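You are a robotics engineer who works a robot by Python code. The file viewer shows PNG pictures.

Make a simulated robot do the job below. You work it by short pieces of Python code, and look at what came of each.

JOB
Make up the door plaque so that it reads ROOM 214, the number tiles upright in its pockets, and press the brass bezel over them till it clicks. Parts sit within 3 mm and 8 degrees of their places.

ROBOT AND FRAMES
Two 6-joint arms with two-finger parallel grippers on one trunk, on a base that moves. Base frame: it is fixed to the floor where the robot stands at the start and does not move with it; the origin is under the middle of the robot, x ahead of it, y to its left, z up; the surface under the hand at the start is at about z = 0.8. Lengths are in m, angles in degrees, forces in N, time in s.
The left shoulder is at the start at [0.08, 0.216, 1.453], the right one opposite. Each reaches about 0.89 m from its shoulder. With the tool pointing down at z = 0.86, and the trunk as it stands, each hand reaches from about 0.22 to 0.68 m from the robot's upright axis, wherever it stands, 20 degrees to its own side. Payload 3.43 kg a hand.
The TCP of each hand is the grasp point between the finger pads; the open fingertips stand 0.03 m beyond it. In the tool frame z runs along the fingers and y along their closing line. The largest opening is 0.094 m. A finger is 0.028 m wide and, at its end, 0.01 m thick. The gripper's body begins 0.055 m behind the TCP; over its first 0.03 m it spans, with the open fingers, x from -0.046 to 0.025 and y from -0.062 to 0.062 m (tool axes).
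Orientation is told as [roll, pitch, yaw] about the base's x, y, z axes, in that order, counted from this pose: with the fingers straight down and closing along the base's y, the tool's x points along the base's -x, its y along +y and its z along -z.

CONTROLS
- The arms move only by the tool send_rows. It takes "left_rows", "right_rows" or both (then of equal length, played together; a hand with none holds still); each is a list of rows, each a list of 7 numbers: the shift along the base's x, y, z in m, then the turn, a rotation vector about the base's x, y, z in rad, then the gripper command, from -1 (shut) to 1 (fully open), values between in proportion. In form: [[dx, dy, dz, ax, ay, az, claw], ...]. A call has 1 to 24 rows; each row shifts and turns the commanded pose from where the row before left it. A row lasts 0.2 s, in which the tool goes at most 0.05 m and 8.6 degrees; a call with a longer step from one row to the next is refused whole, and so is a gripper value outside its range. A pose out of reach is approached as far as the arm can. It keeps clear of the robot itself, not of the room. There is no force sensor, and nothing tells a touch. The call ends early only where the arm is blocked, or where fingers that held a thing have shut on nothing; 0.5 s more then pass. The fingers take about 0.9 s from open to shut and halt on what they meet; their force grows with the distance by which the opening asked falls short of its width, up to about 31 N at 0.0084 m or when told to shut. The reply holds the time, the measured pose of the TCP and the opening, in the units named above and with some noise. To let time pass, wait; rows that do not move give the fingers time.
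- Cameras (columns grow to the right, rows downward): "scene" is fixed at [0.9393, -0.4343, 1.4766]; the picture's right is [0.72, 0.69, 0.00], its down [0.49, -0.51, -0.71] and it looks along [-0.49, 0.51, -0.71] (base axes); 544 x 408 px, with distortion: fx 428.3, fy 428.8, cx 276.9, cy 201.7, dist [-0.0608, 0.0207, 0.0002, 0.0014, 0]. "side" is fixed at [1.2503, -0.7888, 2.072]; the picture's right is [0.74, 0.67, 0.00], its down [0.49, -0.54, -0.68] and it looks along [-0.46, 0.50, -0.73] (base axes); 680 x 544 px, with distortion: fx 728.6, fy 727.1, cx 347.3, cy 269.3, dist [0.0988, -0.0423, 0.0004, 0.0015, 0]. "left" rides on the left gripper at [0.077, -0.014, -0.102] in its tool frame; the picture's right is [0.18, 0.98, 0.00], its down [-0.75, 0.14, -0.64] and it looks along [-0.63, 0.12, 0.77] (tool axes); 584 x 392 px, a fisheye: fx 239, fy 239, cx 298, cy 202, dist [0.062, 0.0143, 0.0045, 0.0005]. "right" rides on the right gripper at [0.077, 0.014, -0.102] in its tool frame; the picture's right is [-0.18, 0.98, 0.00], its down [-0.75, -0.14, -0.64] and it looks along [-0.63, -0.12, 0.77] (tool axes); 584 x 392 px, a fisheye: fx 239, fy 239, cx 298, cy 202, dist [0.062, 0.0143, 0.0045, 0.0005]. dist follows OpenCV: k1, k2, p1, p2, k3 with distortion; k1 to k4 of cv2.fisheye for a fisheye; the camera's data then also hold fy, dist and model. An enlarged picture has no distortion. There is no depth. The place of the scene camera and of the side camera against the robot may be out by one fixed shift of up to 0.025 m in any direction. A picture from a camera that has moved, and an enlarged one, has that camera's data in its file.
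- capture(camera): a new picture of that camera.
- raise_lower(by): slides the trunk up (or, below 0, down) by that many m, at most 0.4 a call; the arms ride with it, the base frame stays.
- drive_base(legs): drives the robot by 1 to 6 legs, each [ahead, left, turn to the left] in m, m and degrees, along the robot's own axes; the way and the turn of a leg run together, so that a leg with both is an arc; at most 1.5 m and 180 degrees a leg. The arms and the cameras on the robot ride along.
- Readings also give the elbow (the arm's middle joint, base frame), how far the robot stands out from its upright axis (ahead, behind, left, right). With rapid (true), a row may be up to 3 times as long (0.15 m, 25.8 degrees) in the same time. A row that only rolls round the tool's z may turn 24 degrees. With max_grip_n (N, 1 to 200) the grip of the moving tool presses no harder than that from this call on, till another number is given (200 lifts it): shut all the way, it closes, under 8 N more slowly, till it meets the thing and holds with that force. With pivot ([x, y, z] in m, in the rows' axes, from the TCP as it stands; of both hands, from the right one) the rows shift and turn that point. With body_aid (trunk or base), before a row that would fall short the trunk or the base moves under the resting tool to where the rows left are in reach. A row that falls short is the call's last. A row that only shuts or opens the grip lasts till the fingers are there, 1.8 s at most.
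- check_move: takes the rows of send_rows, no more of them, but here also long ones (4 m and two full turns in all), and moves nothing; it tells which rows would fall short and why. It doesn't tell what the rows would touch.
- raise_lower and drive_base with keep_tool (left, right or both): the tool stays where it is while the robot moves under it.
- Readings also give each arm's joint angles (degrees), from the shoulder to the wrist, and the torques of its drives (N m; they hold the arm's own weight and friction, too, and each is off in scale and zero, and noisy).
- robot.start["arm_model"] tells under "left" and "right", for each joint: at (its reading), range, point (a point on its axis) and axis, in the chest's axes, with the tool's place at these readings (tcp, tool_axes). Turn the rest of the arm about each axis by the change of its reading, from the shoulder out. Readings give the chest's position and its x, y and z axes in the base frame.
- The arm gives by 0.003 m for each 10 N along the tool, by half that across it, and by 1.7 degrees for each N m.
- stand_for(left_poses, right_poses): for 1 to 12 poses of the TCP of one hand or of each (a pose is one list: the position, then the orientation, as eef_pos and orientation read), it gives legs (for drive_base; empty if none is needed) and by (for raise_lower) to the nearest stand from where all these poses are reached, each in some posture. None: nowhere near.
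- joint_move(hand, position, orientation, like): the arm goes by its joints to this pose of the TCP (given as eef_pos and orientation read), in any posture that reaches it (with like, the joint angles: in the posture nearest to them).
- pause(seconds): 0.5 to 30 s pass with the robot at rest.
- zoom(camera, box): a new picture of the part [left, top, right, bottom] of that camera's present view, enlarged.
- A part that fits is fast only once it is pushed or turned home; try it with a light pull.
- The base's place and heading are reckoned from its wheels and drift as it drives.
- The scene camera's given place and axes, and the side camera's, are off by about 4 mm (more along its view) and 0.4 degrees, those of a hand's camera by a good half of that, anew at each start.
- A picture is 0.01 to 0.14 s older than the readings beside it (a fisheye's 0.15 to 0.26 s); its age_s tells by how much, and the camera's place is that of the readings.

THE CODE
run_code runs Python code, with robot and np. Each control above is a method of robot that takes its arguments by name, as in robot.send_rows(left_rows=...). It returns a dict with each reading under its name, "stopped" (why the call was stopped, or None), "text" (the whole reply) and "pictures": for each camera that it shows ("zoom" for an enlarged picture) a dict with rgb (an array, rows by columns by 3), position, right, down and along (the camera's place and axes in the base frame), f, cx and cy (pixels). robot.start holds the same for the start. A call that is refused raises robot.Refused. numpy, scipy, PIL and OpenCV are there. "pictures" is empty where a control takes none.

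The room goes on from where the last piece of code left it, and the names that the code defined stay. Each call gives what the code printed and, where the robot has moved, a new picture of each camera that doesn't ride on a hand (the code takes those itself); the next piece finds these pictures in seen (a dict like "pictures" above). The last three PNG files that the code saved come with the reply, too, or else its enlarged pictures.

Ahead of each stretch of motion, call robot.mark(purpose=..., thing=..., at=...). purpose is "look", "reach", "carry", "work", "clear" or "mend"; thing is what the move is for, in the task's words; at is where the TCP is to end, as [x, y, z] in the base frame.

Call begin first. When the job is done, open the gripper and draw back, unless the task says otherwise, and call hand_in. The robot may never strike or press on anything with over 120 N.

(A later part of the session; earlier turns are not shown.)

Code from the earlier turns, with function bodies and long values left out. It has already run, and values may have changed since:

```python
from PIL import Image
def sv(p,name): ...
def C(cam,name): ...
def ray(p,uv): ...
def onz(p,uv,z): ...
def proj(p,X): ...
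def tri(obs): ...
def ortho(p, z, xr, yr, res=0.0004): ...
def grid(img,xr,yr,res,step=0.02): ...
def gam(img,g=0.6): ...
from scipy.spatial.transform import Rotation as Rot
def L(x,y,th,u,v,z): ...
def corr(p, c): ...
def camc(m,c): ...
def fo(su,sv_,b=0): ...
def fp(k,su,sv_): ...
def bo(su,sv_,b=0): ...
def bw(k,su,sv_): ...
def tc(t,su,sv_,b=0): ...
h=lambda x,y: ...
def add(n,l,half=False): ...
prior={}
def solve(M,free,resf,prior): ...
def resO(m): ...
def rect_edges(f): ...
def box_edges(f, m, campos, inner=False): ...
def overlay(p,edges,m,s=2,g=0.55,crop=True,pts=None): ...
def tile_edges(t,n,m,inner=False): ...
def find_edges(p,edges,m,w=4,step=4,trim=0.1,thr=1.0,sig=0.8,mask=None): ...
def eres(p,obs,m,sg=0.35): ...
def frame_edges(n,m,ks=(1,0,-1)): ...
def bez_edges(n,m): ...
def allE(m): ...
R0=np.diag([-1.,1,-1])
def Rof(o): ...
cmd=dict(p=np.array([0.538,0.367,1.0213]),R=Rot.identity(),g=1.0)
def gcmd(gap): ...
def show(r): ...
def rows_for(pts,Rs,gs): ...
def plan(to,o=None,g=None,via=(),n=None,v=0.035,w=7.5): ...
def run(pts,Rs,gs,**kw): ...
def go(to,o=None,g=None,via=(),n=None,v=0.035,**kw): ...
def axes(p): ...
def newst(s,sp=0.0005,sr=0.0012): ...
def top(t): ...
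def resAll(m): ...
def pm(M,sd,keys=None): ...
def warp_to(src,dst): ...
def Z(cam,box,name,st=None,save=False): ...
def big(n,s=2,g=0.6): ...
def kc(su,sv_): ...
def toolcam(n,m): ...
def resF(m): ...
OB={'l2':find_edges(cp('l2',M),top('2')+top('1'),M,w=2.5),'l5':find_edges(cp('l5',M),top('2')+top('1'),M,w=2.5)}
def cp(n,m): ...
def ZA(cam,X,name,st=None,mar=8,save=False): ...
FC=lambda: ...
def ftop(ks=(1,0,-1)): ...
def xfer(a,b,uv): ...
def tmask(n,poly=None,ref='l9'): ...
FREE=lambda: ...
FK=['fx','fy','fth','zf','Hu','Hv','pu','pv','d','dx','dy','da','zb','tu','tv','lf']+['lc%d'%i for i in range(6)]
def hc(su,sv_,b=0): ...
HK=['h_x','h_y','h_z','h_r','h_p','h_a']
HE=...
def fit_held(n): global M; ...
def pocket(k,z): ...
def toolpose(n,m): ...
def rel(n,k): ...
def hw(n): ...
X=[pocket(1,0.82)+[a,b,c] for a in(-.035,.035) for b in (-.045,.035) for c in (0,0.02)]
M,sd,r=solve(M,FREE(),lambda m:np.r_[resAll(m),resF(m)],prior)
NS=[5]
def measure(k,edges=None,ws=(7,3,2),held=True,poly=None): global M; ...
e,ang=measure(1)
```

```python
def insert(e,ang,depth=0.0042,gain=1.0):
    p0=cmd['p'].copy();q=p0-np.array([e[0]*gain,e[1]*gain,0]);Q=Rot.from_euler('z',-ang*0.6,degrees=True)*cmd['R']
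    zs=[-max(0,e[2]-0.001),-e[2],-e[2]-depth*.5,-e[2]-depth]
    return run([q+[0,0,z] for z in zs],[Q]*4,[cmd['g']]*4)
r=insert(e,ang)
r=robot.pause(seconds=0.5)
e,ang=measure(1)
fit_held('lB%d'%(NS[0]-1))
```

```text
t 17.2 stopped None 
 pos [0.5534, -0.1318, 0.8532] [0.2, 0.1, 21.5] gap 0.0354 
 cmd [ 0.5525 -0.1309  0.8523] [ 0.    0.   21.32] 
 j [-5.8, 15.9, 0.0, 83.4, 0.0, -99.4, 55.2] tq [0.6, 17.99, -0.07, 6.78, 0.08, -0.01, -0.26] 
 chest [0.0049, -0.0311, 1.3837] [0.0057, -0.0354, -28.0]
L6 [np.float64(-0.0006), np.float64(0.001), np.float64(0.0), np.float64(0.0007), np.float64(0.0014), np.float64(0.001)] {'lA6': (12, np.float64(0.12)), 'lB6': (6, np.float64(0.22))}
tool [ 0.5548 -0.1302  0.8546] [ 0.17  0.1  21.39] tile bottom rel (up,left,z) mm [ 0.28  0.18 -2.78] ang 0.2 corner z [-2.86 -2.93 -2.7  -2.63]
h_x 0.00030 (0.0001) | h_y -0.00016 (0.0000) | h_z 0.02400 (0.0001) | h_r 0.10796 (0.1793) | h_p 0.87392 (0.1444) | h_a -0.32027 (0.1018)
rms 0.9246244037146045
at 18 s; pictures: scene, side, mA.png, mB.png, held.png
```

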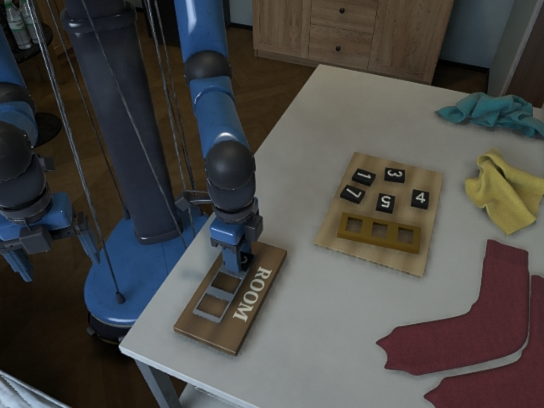

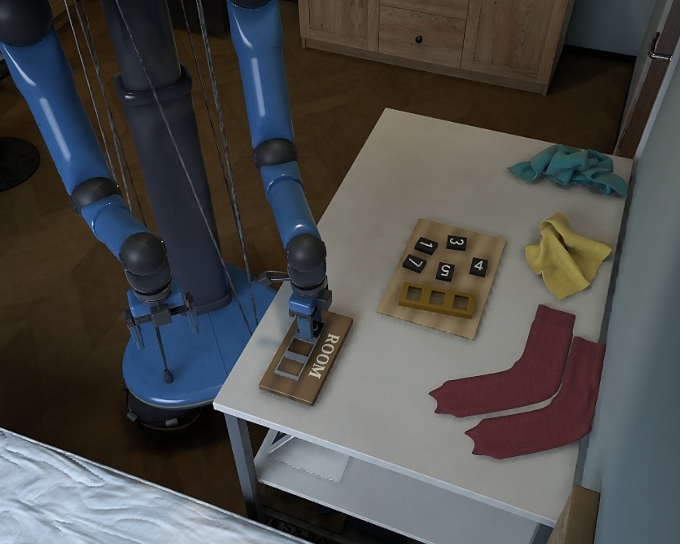

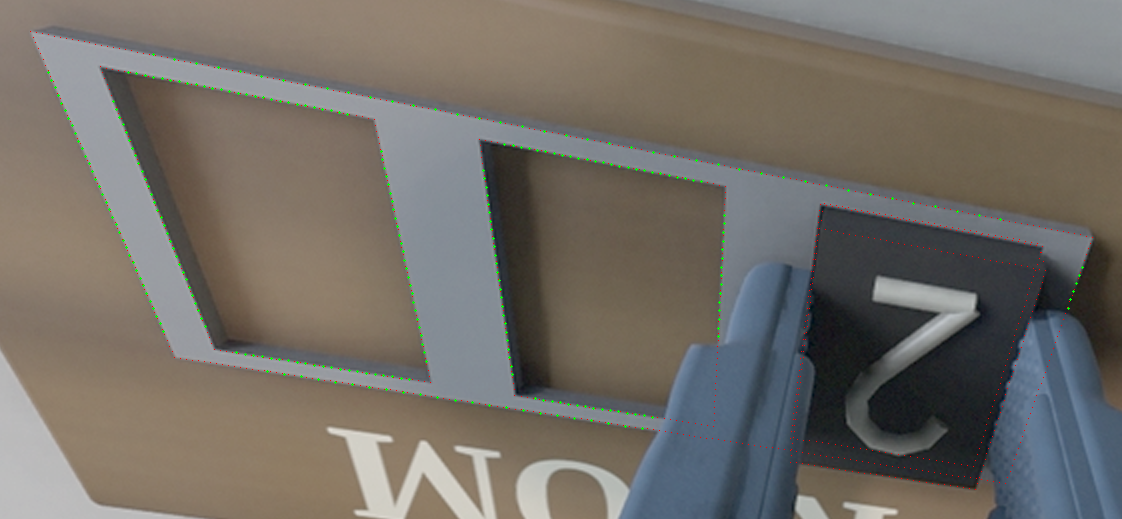

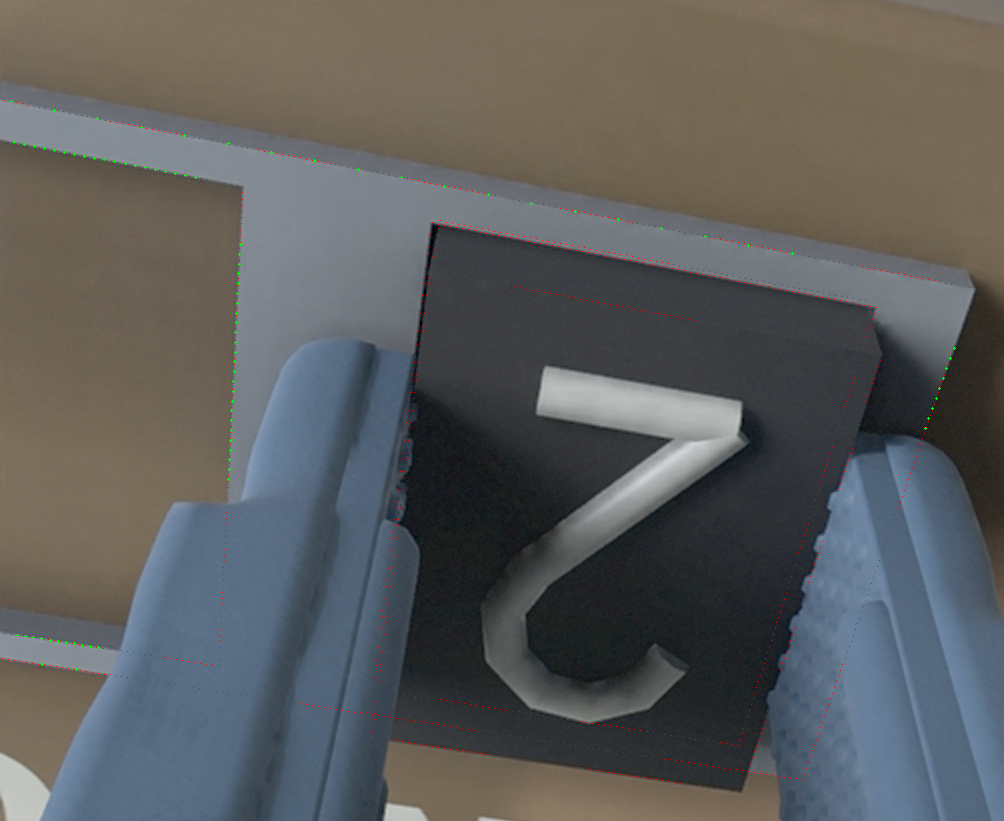

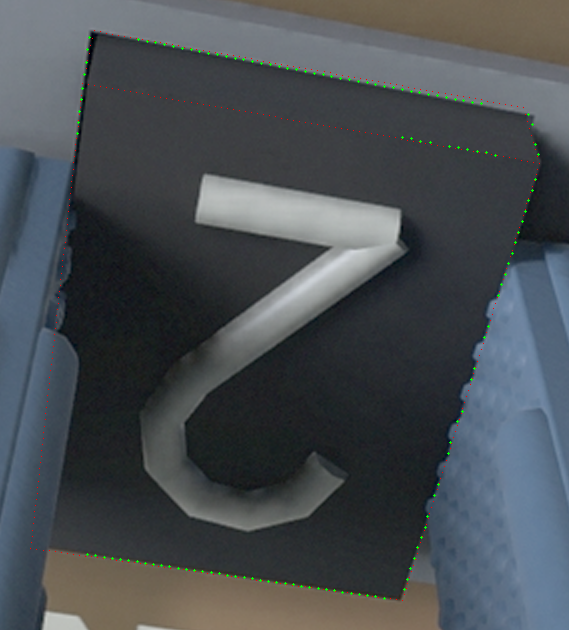

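```python
def fpb(k,su,sv_): return lambda m:fp(k,su,sv_)(m)-[0,0,m['hf']]
E=[(fpb(-1,-1,-1),fpb(-1,1,-1),(.15,.9)),(fpb(-1,1,-1),fpb(-1,1,1)),(fpb(0,1,-1),fpb(0,1,1),(.3,.7)),(fo(-1,-1,1),fo(-1,1,1))]
for ed in E:
    m=dict(M);m['hf']=0.0035
    ob=find_edges(cp('lA6',m),[ed],m,w=2.5)
    if ob:
        m,s_,r=solve(m,['hf'],lambda m:eres(cp('lA6',m),ob,m),prior);print(m['hf'])
ZA('scene',X,'z13');ZA('side',X,'s13')
fit_held('l9')
for n in ['z13','s13']: big(n)
```

```text
0.003943403707789867
0.004001130978624014
0.0038824780397956862
0.003948700757900361
h_x 0.00014 (0.0001) | h_y -0.00003 (0.0000) | h_z 0.02468 (0.0001) | h_r 0.05069 (0.1603) | h_p 0.18702 (0.1237) | h_a 0.22202 (0.0955)
rms 0.24032842493284276
at 18 s; pictures: held.png, z13.png, s13.png
```

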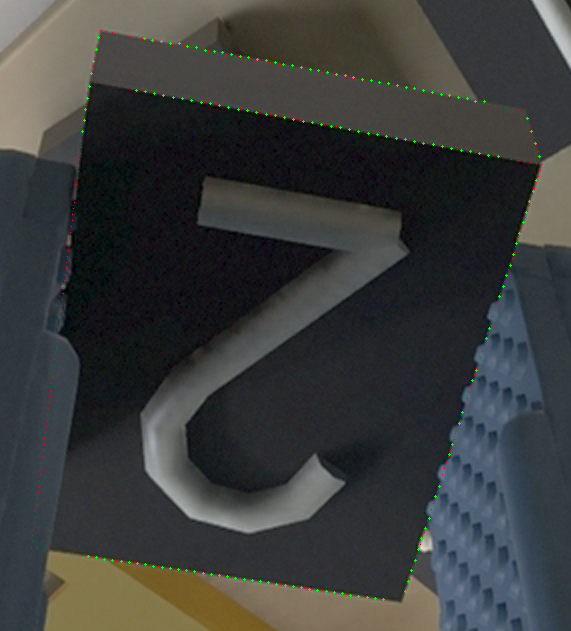

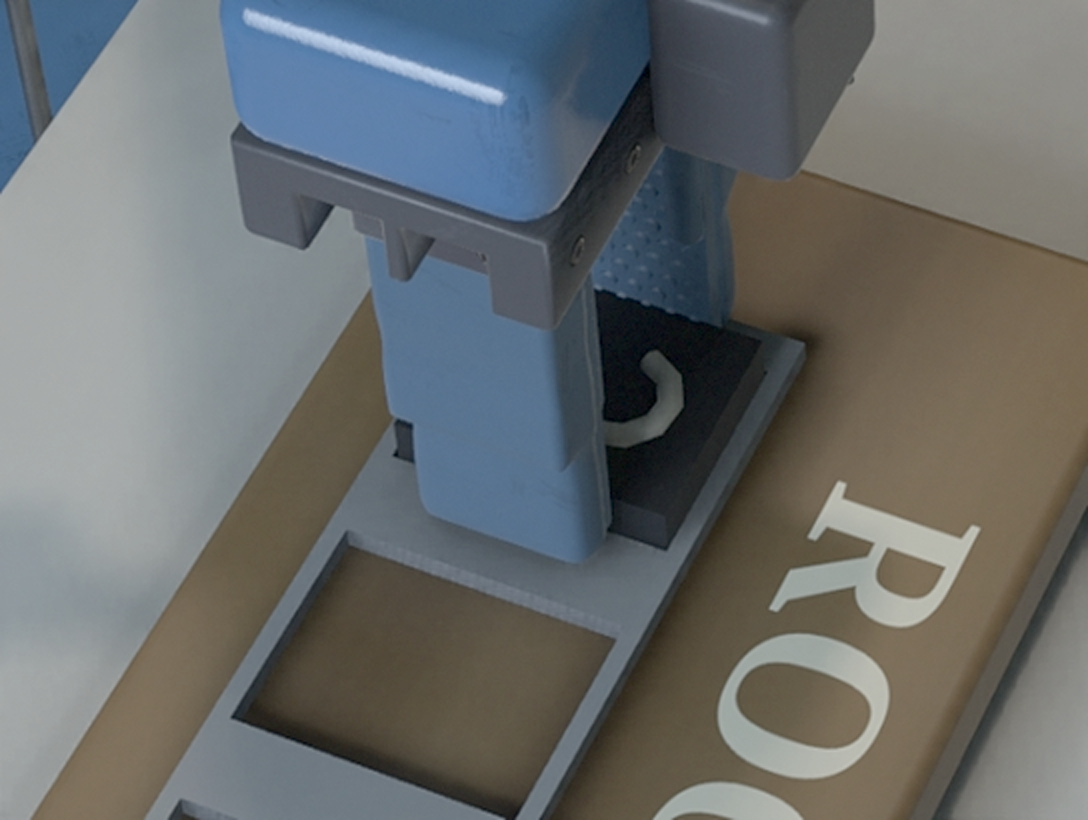

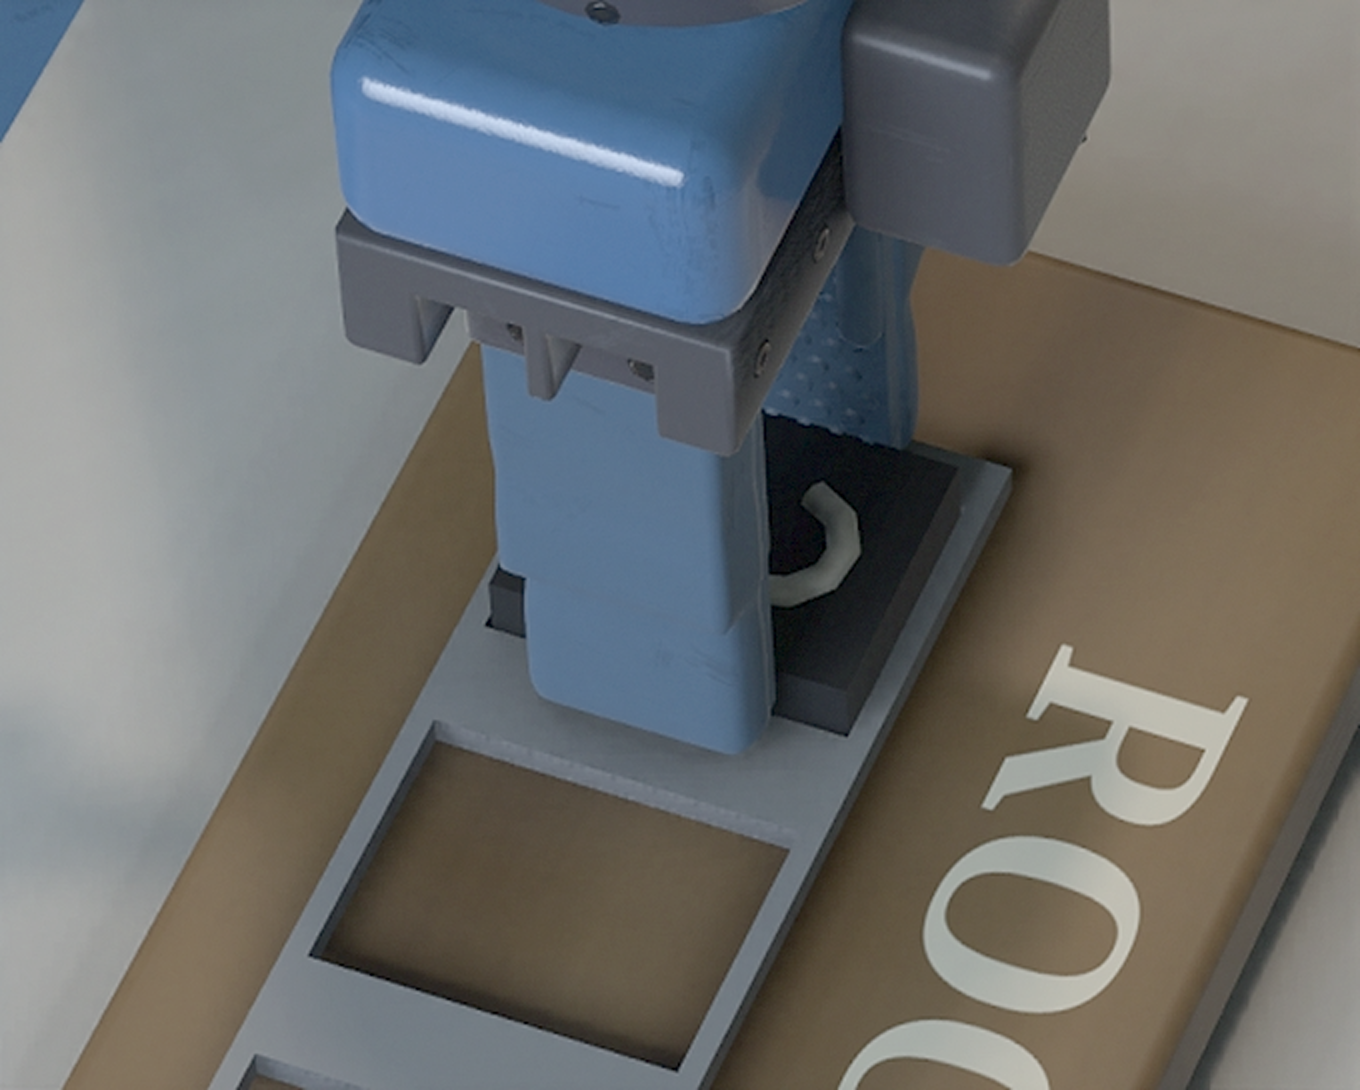

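```python
robot.mark(purpose='clear',thing='number tile 2',at=list(map(float,pocket(1,0.89))))
r=run([cmd['p']],[cmd['R']],[gcmd(0.047)])
ZA('scene',X,'z14');Z('left',[215,95,375,255],'l14','L6')
for n in ['z14','l14']: big(n)
```

```text
t 18.5 stopped None 
 pos [0.5533, -0.1299, 0.852] [0.2, 0.1, 21.5] gap 0.0472 
 cmd [ 0.5525 -0.1309  0.8523] [ 0.    0.   21.32] 
 j [-5.7, 15.7, 0.0, 83.3, 0.1, -99.1, 55.2] tq [0.13, 20.33, 0.02, 7.66, -0.15, -0.02, -0.21] 
 chest [0.0052, -0.0311, 1.3836] [0.0057, -0.0354, -28.0]
at 19 s; pictures: scene, side, z14.png, l14.png
```

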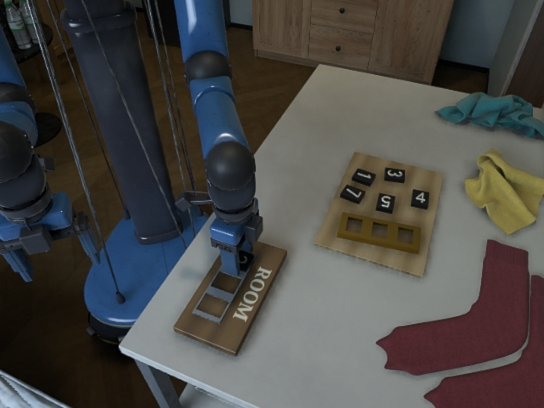

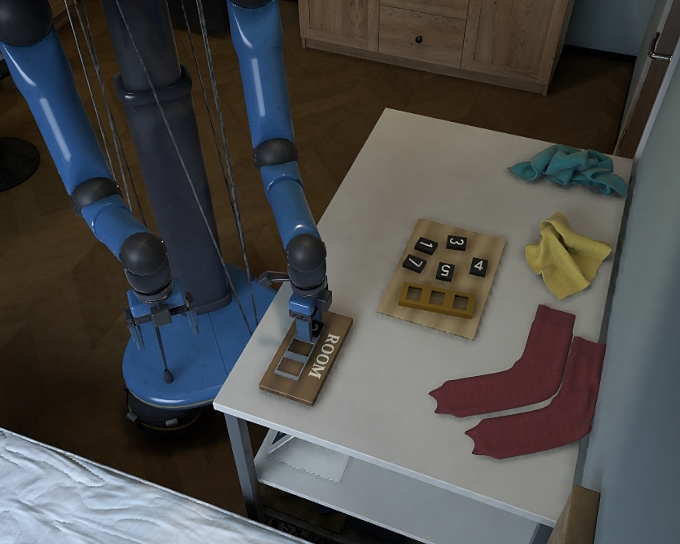

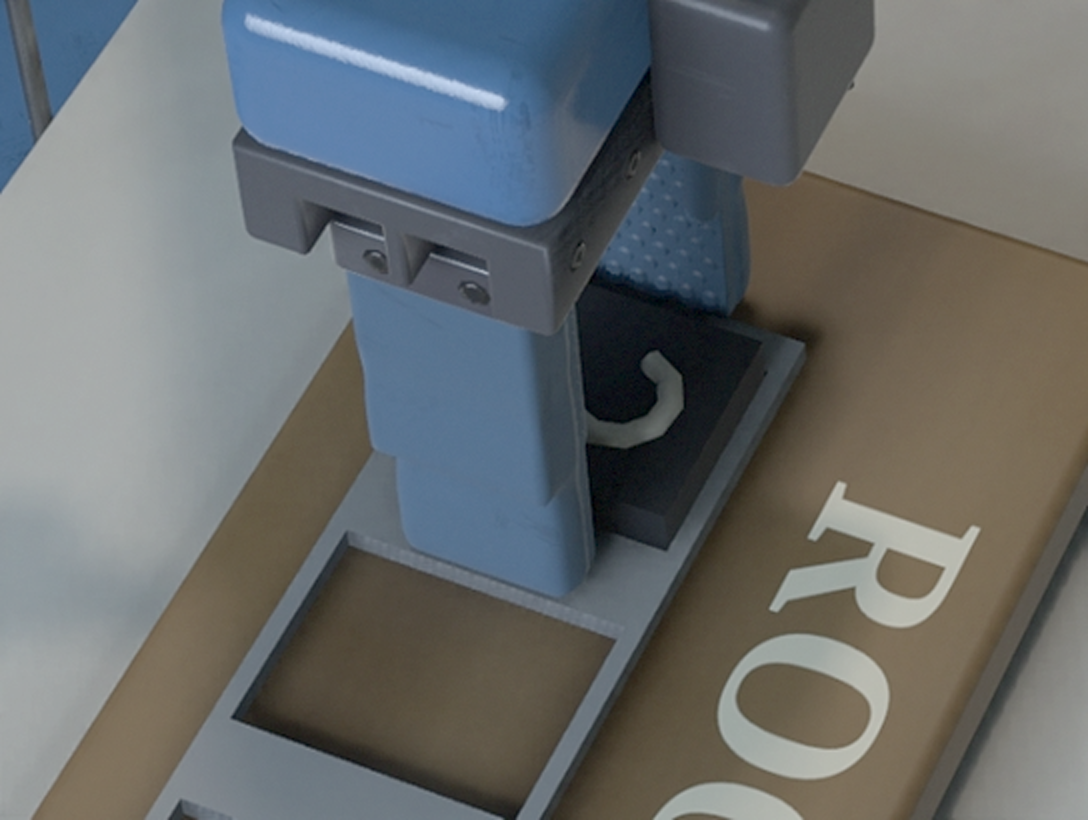

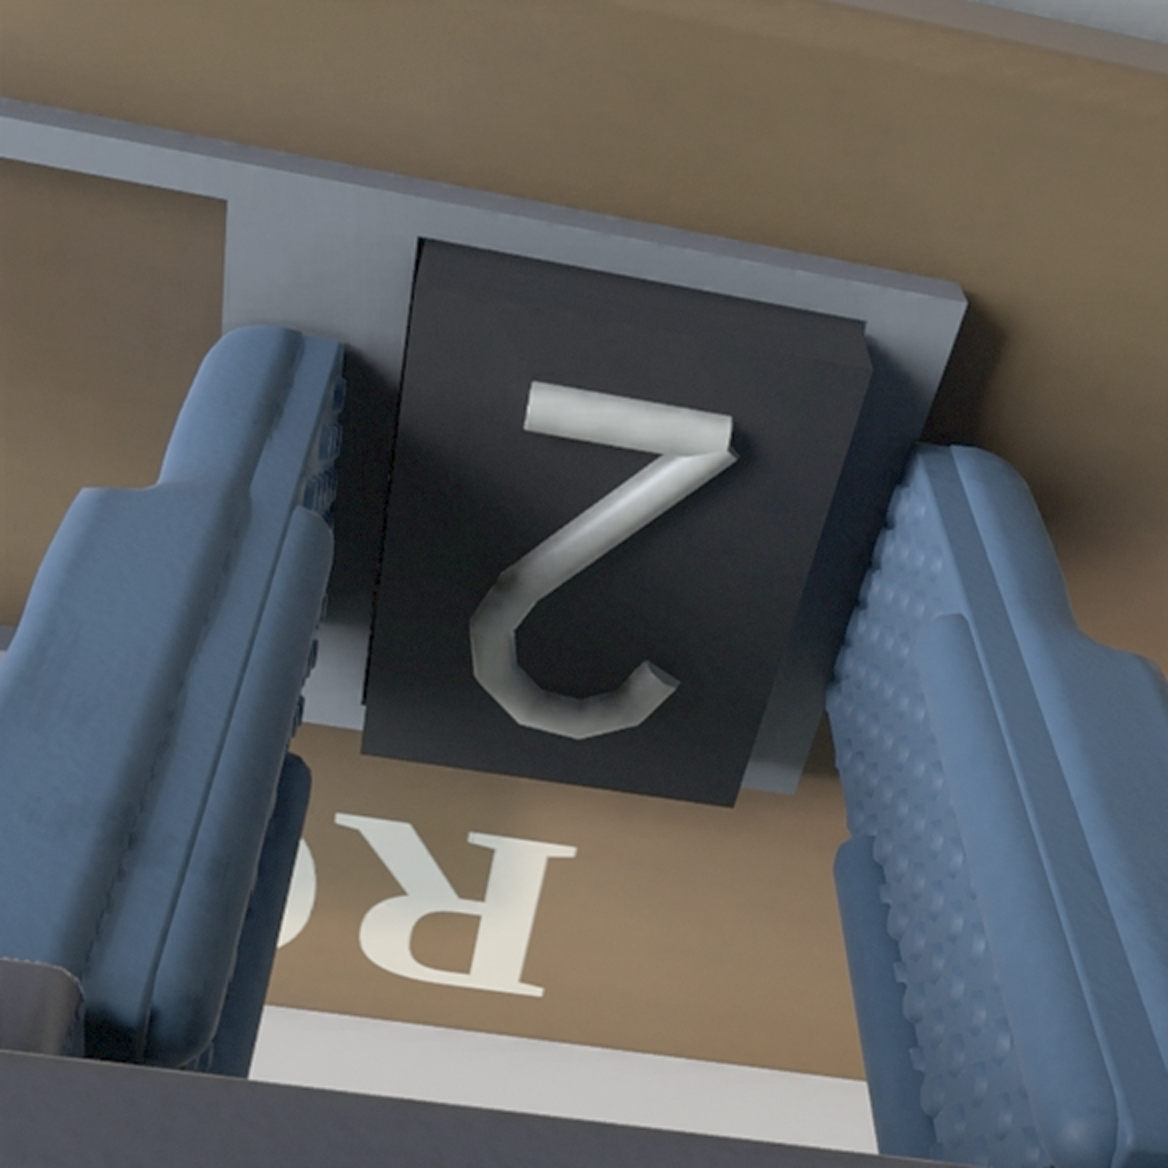

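```python
cmd['p']=cmd['p']+[0.0021,0.0005,0.001]
def hop(to,o,g=None,hz=0.925,up=0.014,v=0.04,**kw):
    sv0=dict(cmd);p1=cmd['p']+[0,0,up];cmd['p']=p1
    pts,Rs,gs=plan(np.array(to),o,g,via=[[p1[0],p1[1],hz],[to[0],to[1],hz]],v=v)
    cmd.update(sv0);pts=[p1]+pts;Rs=[cmd['R']]+Rs;gs=[cmd['g']]+gs
    c=robot.check_move(left_rows=rows_for(pts,Rs,gs));print(c['text'])
    return pts,Rs,gs
pm(M,sd,['x1','y1','a1','x4','y4','a4','bx','by','ba'])
pl=hop([M['x1'],M['y1'],0.865],[0,0,M['a1']])
```

```text
x1 0.58351 (0.0010) | y1 0.23816 (0.0011) | a1 14.27532 (0.1646) | x4 0.71665 (0.0011) | y4 0.26427 (0.0012) | a4 116.03320 (0.2737) | bx 0.70486 (0.0009) | by 0.11905 (0.0009) | ba -62.49904 (0.1582)
every row is in reach
at 19 s; pictures: scene, side
```

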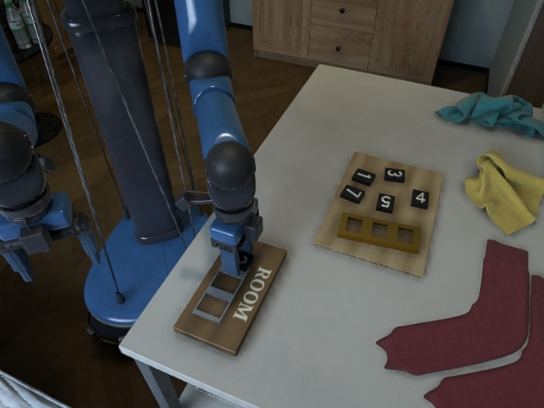

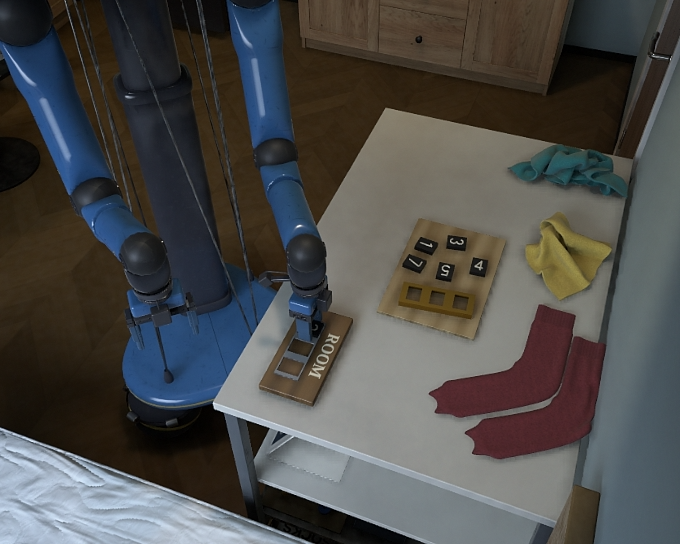

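```python
robot.mark(purpose='reach',thing='number tile 1',at=[float(M['x1']),float(M['y1']),0.8432])
r=run(*pl);r=robot.pause(seconds=0.5)
def meas_tile(t,ws=(16,8,3)):
    global M
    i=NS[0];NS[0]+=1;s='L%d'%i;newst(s,0.003,0.0015);b='lB%d'%i
    Z('left',[215,80,375,240],b,s)
    for w in ws:
        E=tile_edges(t,b,M,w<5)
        ob=find_edges(cp(b,M),E,M,w=w)
        M,s_,r=solve(M,[s+'_%d'%j for j in range(6)],lambda m:eres(cp(b,m),ob,m),prior)
    print(s,[round(float(M[s+'_%d'%j]),4) for j in range(6)],len(ob),eres(cp(b,M),ob,M).std().round(2))
    Image.fromarray(overlay(cp(b,M),E,M,2,crop=False,pts=np.concatenate([o[2] for o in ob]))).save('mB.png')
    p,R=toolpose(b,M);o=Rot.from_matrix(R@R0).as_euler('xyz',degrees=True)
    print('tool',p.round(4),o.round(2),'tile',M['x'+t],M['y'+t],M['a'+t]);return p,o
p,o=meas_tile('1')
```

```text
t 21.3 stopped None 
 pos [0.5824, 0.2385, 0.8655] [-0.1, 0.2, 14.5] gap 0.0472 
 cmd [0.5835 0.2382 0.865 ] [ 0.    0.   14.28] 
 j [44.1, 10.9, 0.0, 92.2, 0.1, -103.2, -1.6] tq [-0.31, 17.21, 0.1, 8.36, -0.15, -0.1, -0.2] 
 chest [0.0054, -0.0312, 1.3836] [0.0057, -0.0354, -28.0]
L7 [0.0002, -0.0002, 0.0003, -0.0009, 0.0003, -0.0011] 7 0.46
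tool [0.5836 0.2388 0.8644] [-0.   -0.12 14.59] tile 0.5835091382534615 0.2381639514431497 14.275317802752673
at 22 s; pictures: scene, side, mB.png
```

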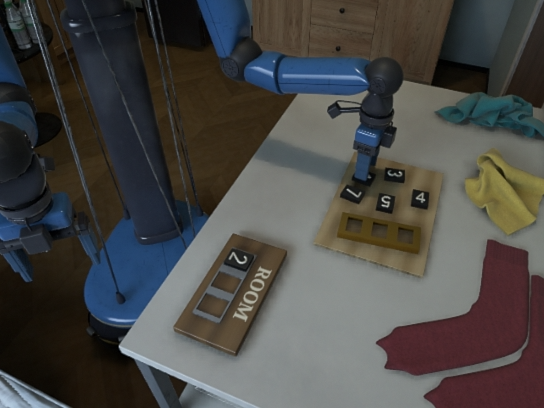

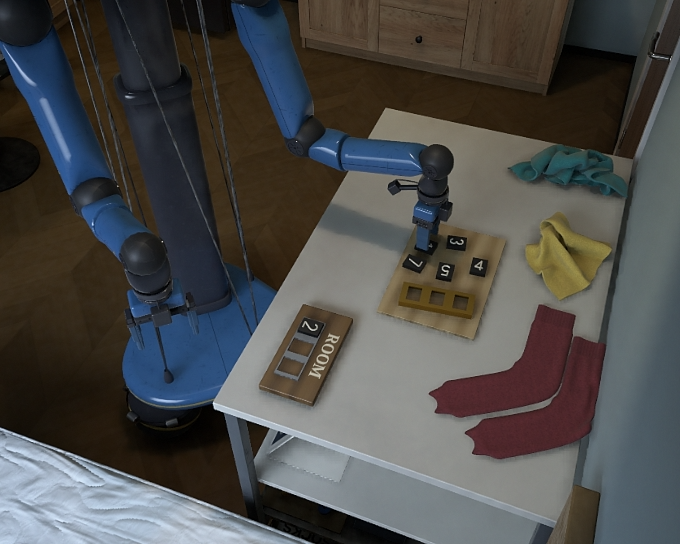

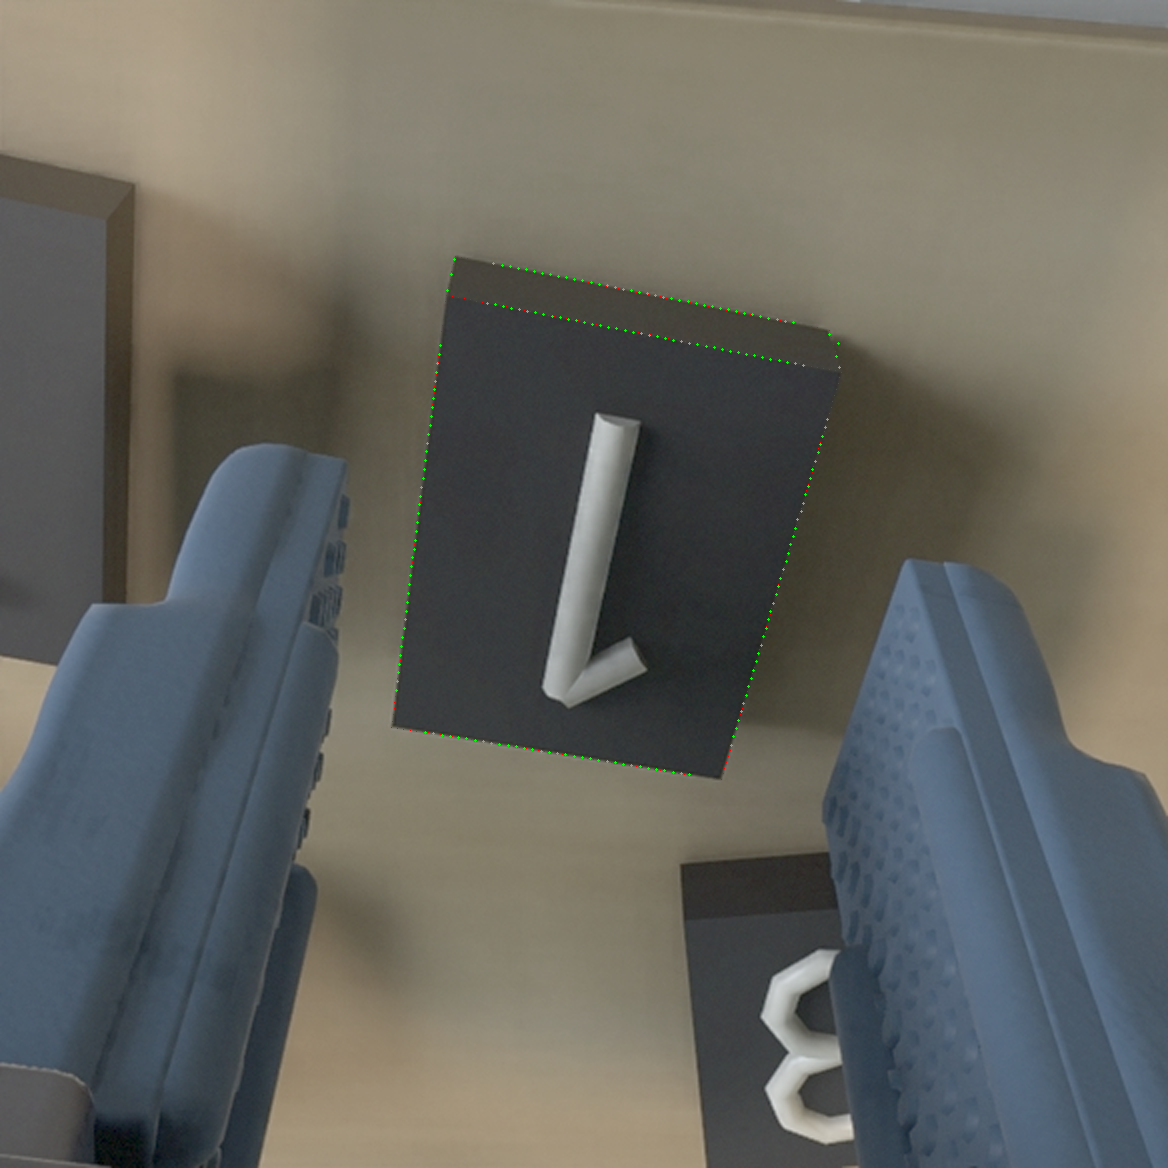

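```python
def hop(to,o,g=None,hz=0.925,up=0.014,down=0.0,v=0.04):
    to=np.array(to,float);sv0=dict(cmd);p1=cmd['p']+[0,0,up];cmd['p']=p1
    pts,Rs,gs=plan(to+[0,0,down],o,g,via=[[p1[0],p1[1],hz],[to[0],to[1],hz]],v=v)
    cmd.update(sv0);pts=[p1]+pts;Rs=[cmd['R']]+Rs;gs=[cmd['g']]+gs
    if down:
        for f in (0.3,0): pts.append(to+[0,0,down*f]);Rs.append(Rs[-1]);gs.append(gs[-1])
    c=robot.check_move(left_rows=rows_for(pts,Rs,gs));print(c['text'])
    assert 'every row is in reach' in c['text']
    return pts,Rs,gs
def grab(t,p,o):
    tgt=np.array([M['x'+t],M['y'+t],M['zb']+0.0349])
    robot.mark(purpose='reach',thing='number tile '+t,at=list(map(float,tgt)))
    yaw=cmd['R'].as_euler('xyz',degrees=True)[2]+(M['a'+t]-o[2])*.6
    pts,Rs,gs=plan(cmd['p']+tgt-p,[0,0,yaw],n=3)
    return run(pts+[pts[-1]],Rs+[Rs[-1]],gs+[-1.])
r=grab('1',p,o)
assert 0.033<r['left_finger_gap']<0.038
robot.mark(purpose='carry',thing='number tile 1',at=list(map(float,pocket(0,0.8546))))
r=run(*hop(pocket(0,0.8602),[0,0,21.2],up=0.018,down=0.018));r=robot.pause(seconds=0.5)
Z('left',[215,95,375,255],'lh');fit_held('lh')
def ftop2(empty,full):
    E=[(fo(-1,-1),fo(-1,1),(.03,.97))]+sum([rect_edges(lambda a,b:fp(k,a,b)) for k in empty],[])+[(fp(k,-1,-1),fp(k,-1,1)) for k in full]
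    E+=[(fo(-1,-1),fo(1,-1))]
    if -1 in empty: E+=[(fo(1,-1),fo(1,1),(.03,.3))]
    return E
e,ang=measure(0,ftop2([-1],[1,0])+[(fo(-1,1),fo(1,1))])
```

```text
t 23.8 stopped None 
 pos [0.5815, 0.2374, 0.8437] [0.0, 0.3, 14.0] gap 0.0351 
 cmd [0.5835 0.2375 0.8441] [ 0.    0.   14.09] 
 j [44.0, 10.6, 0.0, 88.7, 0.0, -99.5, -2.0] tq [0.14, 17.07, -0.02, 8.37, 0.04, -0.11, -0.26] 
 chest [0.0052, -0.0312, 1.3836] [0.0057, -0.0354, -28.0]
every row is in reach
t 27.2 stopped None 
 pos [0.5723, -0.1793, 0.859] [-0.1, 0.3, 21.1] gap 0.0351 
 cmd [ 0.573  -0.1789  0.8602] [ 0.   0.  21.2] 
 j [-9.0, 23.2, 0.0, 73.4, 0.3, -96.7, 58.1] tq [0.34, 22.58, -0.09, 8.55, -0.05, -0.13, -0.27] 
 chest [0.0056, -0.0315, 1.3832] [0.0057, -0.0354, -28.0]
h_x 0.00007 (0.0001) | h_y -0.00035 (0.0001) | h_z 0.02278 (0.0002) | h_r -0.39857 (0.2401) | h_p 0.95934 (0.1868) | h_a -0.27063 (0.1159)
rms 1.3035268872417733
L8 [np.float64(-0.0002), np.float64(-0.0001), np.float64(-0.0015), np.float64(0.0008), np.float64(0.0006), np.float64(0.0)] {'lA8': (10, np.float64(0.09)), 'lB8': (7, np.float64(0.11))}
tool [ 0.5736 -0.1774  0.8598] [ 0.    0.28 21.01] tile bottom rel (up,left,z) mm [0.65 0.89 4.41] ang 0.29 corner z [4.04 3.79 4.78 5.04]
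at 28 s; pictures: scene, side, held.png, mA.png, mB.png
```

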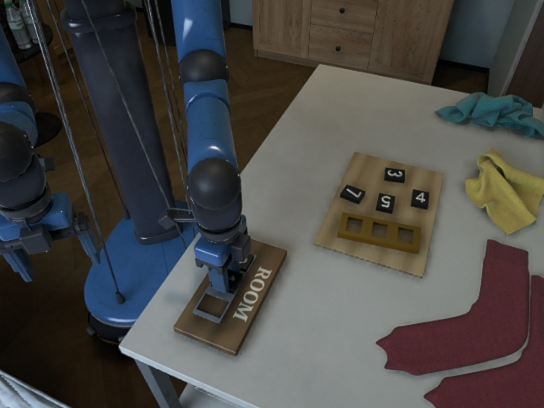

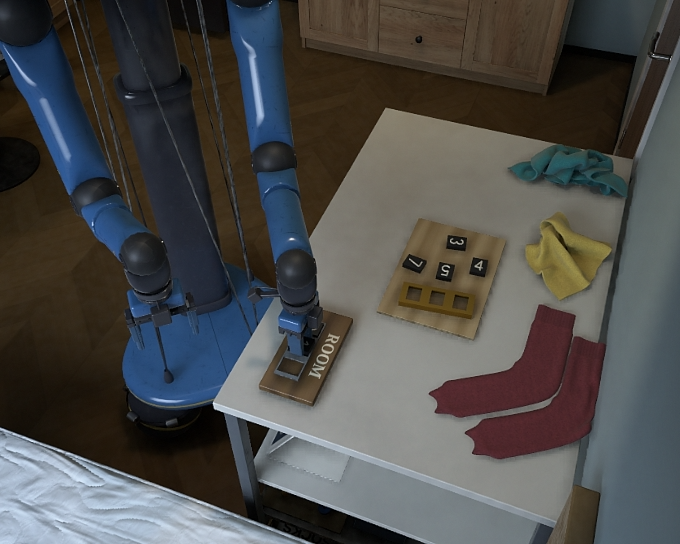

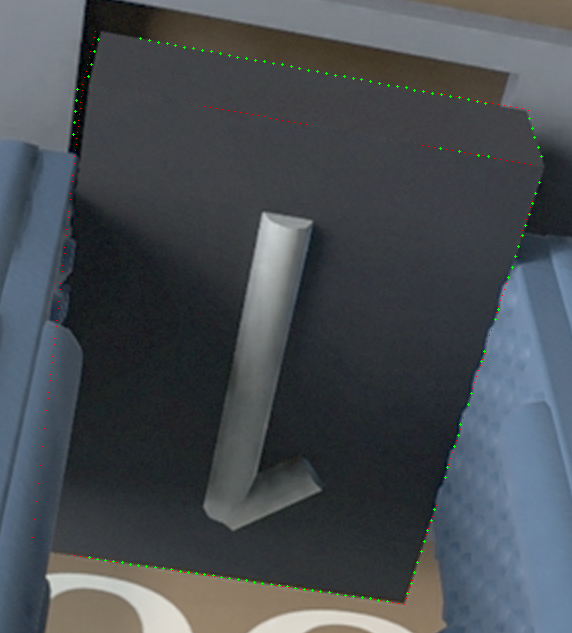

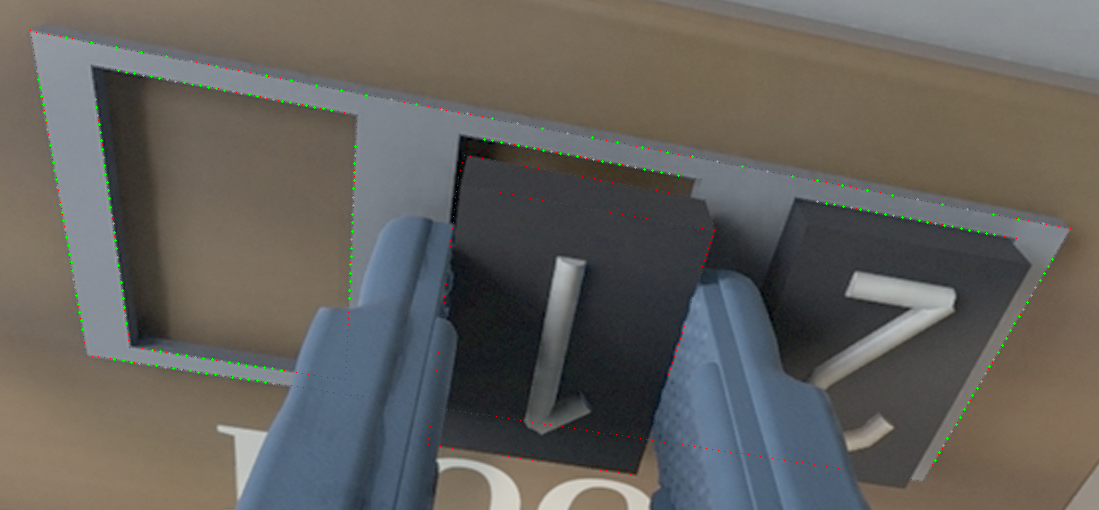

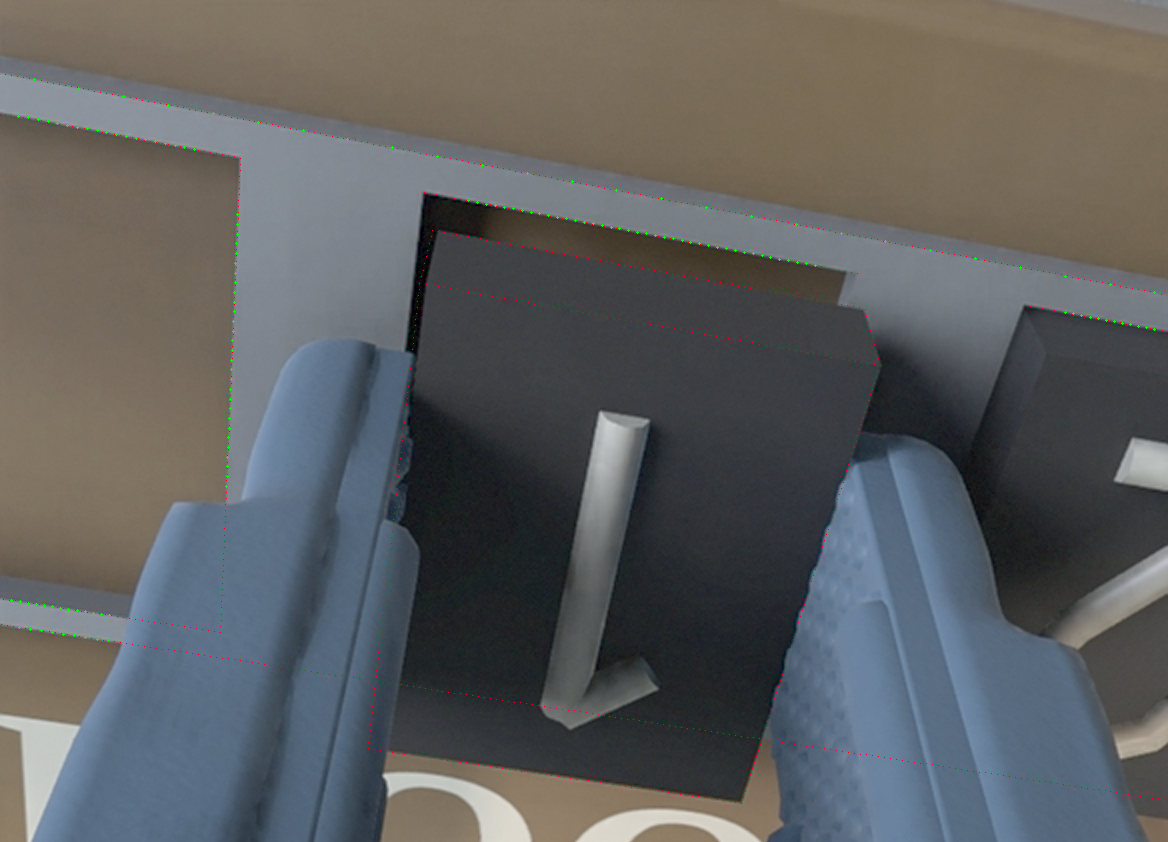

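```python
HE0=HE
HE=[(hc(-1,-1,1),hc(-1,1,1)),(hc(-1,1),hc(1,1),(.01,.14)),(hc(-1,1),hc(1,1),(.8,.98)),(hc(1,1),hc(1,-1),(.05,.85)),(hc(-1,1),hc(-1,1,1),(.15,.85))]
HEL=[(hc(-1,-1),hc(1,-1),(.01,.12)),(hc(-1,-1),hc(-1,-1,1),(.1,.9))]
def fit_held(n):
    global M
    M.update(h_x=0.,h_y=0.,h_z=0.0247,h_r=0.05,h_p=0.15,h_a=0.2)
    prior.update(h_y=(0,0.00005),h_z=(0.0246,0.0004),h_a=(0.2,0.1),h_r=(0.05,0.1),h_p=(0.1,0.2))
    for w,E in ((10,HE),(2,HE+HEL)):
        ob=find_edges(toolcam(n,M),E,M,w=w,thr=0.5)
        M,s_,r=solve(M,HK,lambda m:eres(toolcam(n,m),ob,m),prior)
    pm(M,s_,HK);print('rms',eres(toolcam(n,M),ob,M).std())
    Image.fromarray(overlay(toolcam(n,M),[e[:2] for e in HE0],M,3,g=0.45,pts=np.concatenate([o[2] for o in ob]))).save('held.png')
fit_held('l12');fit_held('lh');e,ang=rel('lB8',0)
X0=[pocket(0,0.82)+[a,b,c] for a in(-.035,.035) for b in (-.045,.035) for c in (0,0.02)]
ZA('scene',X0,'z15')
Image.fromarray(overlay(cp('z15',M),ftop((-1,0))+box_edges(hw('lB8'),M,cp('z15',M)['position'],True),M,2,crop=False)).save('z15.png')
```

```text
h_x 0.00021 (0.0000) | h_y -0.00007 (0.0000) | h_z 0.02462 (0.0001) | h_r 0.14505 (0.1080) | h_p 0.04671 (0.1388) | h_a 0.14669 (0.0561)
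rms 0.41891199591193845
h_x -0.00031 (0.0000) | h_y -0.00006 (0.0000) | h_z 0.02368 (0.0001) | h_r 0.05742 (0.0931) | h_p 0.02333 (0.1367) | h_a 0.11322 (0.0564)
rms 0.18463609544296727
tool [ 0.5736 -0.1774  0.8598] [ 0.    0.28 21.01] tile bottom rel (up,left,z) mm [1.19 1.1  3.51] ang -0.09 corner z [3.37 3.4  3.65 3.61]
at 28 s; pictures: held.png, z15.png
```

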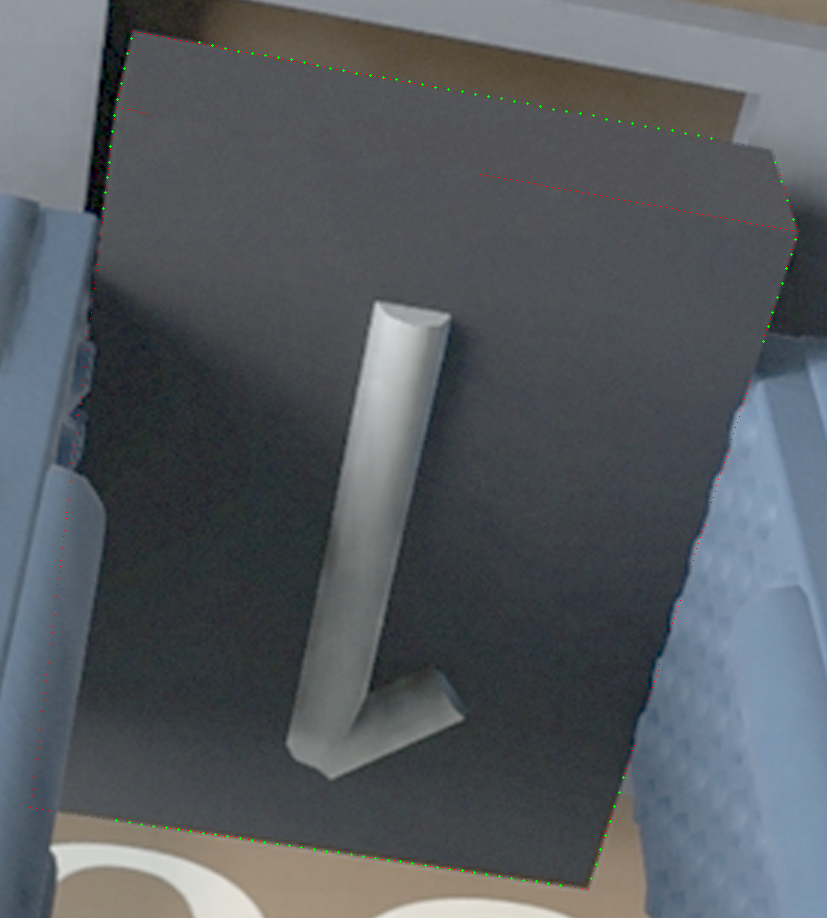

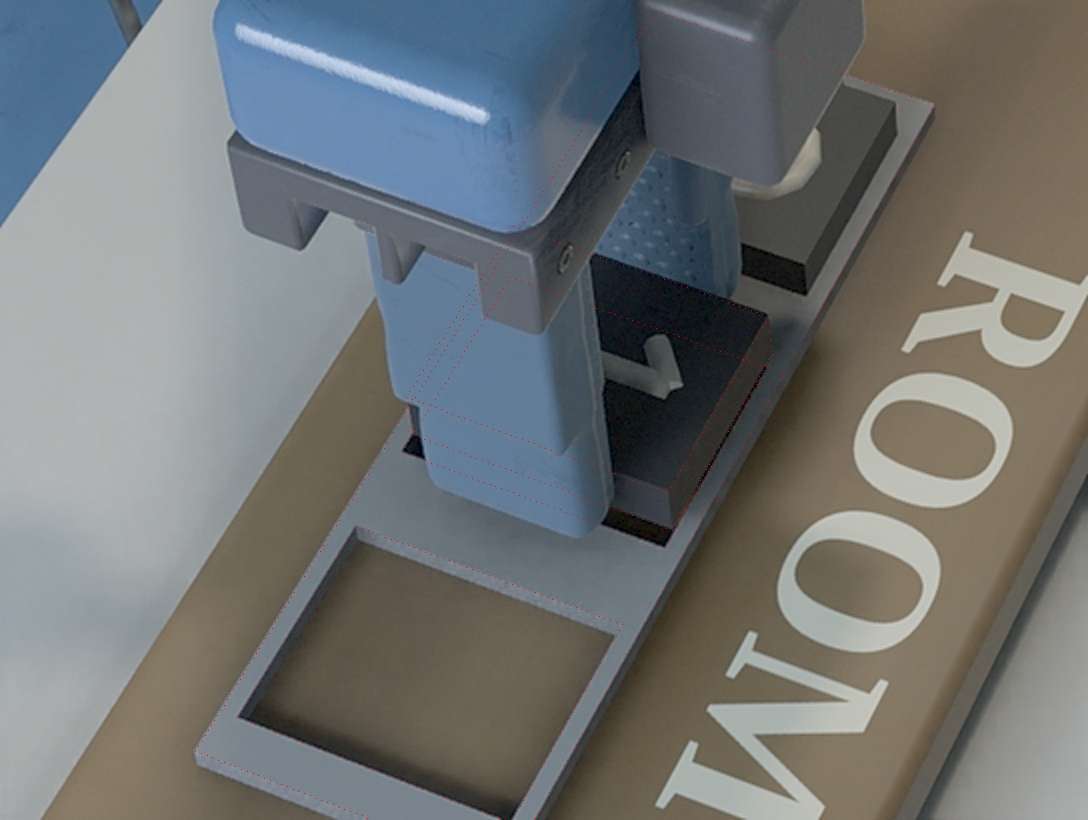

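```python
robot.mark(purpose='carry',thing='number tile 1',at=list(map(float,pocket(0,0.8536))))
EE=ftop2([-1],[1,0])+[(fo(-1,1),fo(1,1))]
r=go(cmd['p']-e+[0,0,0.0012],n=2);r=robot.pause(seconds=0.5)
e,ang=measure(0,EE)
if np.abs(e[:2]).max()<0.0006:
    r=insert(e,ang,depth=0.0032,gain=0.8);r=robot.pause(seconds=0.5)
    e,ang=measure(0,EE)
```

```text
t 28.3 stopped None 
 pos [0.5716, -0.1799, 0.8567] [-0.1, 0.3, 21.1] gap 0.0351 
 cmd [ 0.5723 -0.1803  0.8579] [ 0.   0.  21.2] 
 j [-9.2, 23.2, 0.0, 73.0, 0.3, -96.3, 58.3] tq [0.03, 23.21, -0.07, 8.4, -0.02, -0.08, -0.21] 
 chest [0.0056, -0.0313, 1.3832] [0.0057, -0.0354, -28.0]
L9 [np.float64(-0.0006), np.float64(0.0008), np.float64(0.0002), np.float64(0.0001), np.float64(0.0013), np.float64(0.0022)] {'lA9': (9, np.float64(0.09)), 'lB9': (6, np.float64(0.12))}
tool [ 0.5724 -0.179   0.8571] [ 0.    0.29 20.99] tile bottom rel (up,left,z) mm [-0.49  0.04  0.76] ang -0.1 corner z [0.61 0.65 0.9  0.87]
t 29.8 stopped None 
 pos [0.5725, -0.1816, 0.8524] [0.0, 0.3, 21.1] gap 0.0351 
 cmd [ 0.5727 -0.1802  0.8539] [ 0.    0.   21.26] 
 j [-9.2, 23.4, 0.0, 72.2, 0.3, -95.7, 58.3] tq [0.17, 23.11, -0.04, 8.59, -0.01, -0.08, -0.24] 
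 chest [0.0056, -0.0313, 1.3832] [0.0057, -0.0354, -28.0]
L10 [np.float64(0.0006), np.float64(0.0011), np.float64(-0.0007), np.float64(0.001), np.float64(0.0035), np.float64(0.0008)] {'lA10': (9, np.float64(0.09)), 'lB10': (6, np.float64(0.15))}
tool [ 0.573  -0.1793  0.8541] [ 0.03  0.2  21.01] tile bottom rel (up,left,z) mm [ 0.06 -0.4  -2.23] ang -0.09 corner z [-2.33 -2.31 -2.13 -2.15]
at 30 s; pictures: scene, side, mA.png, mB.png
```

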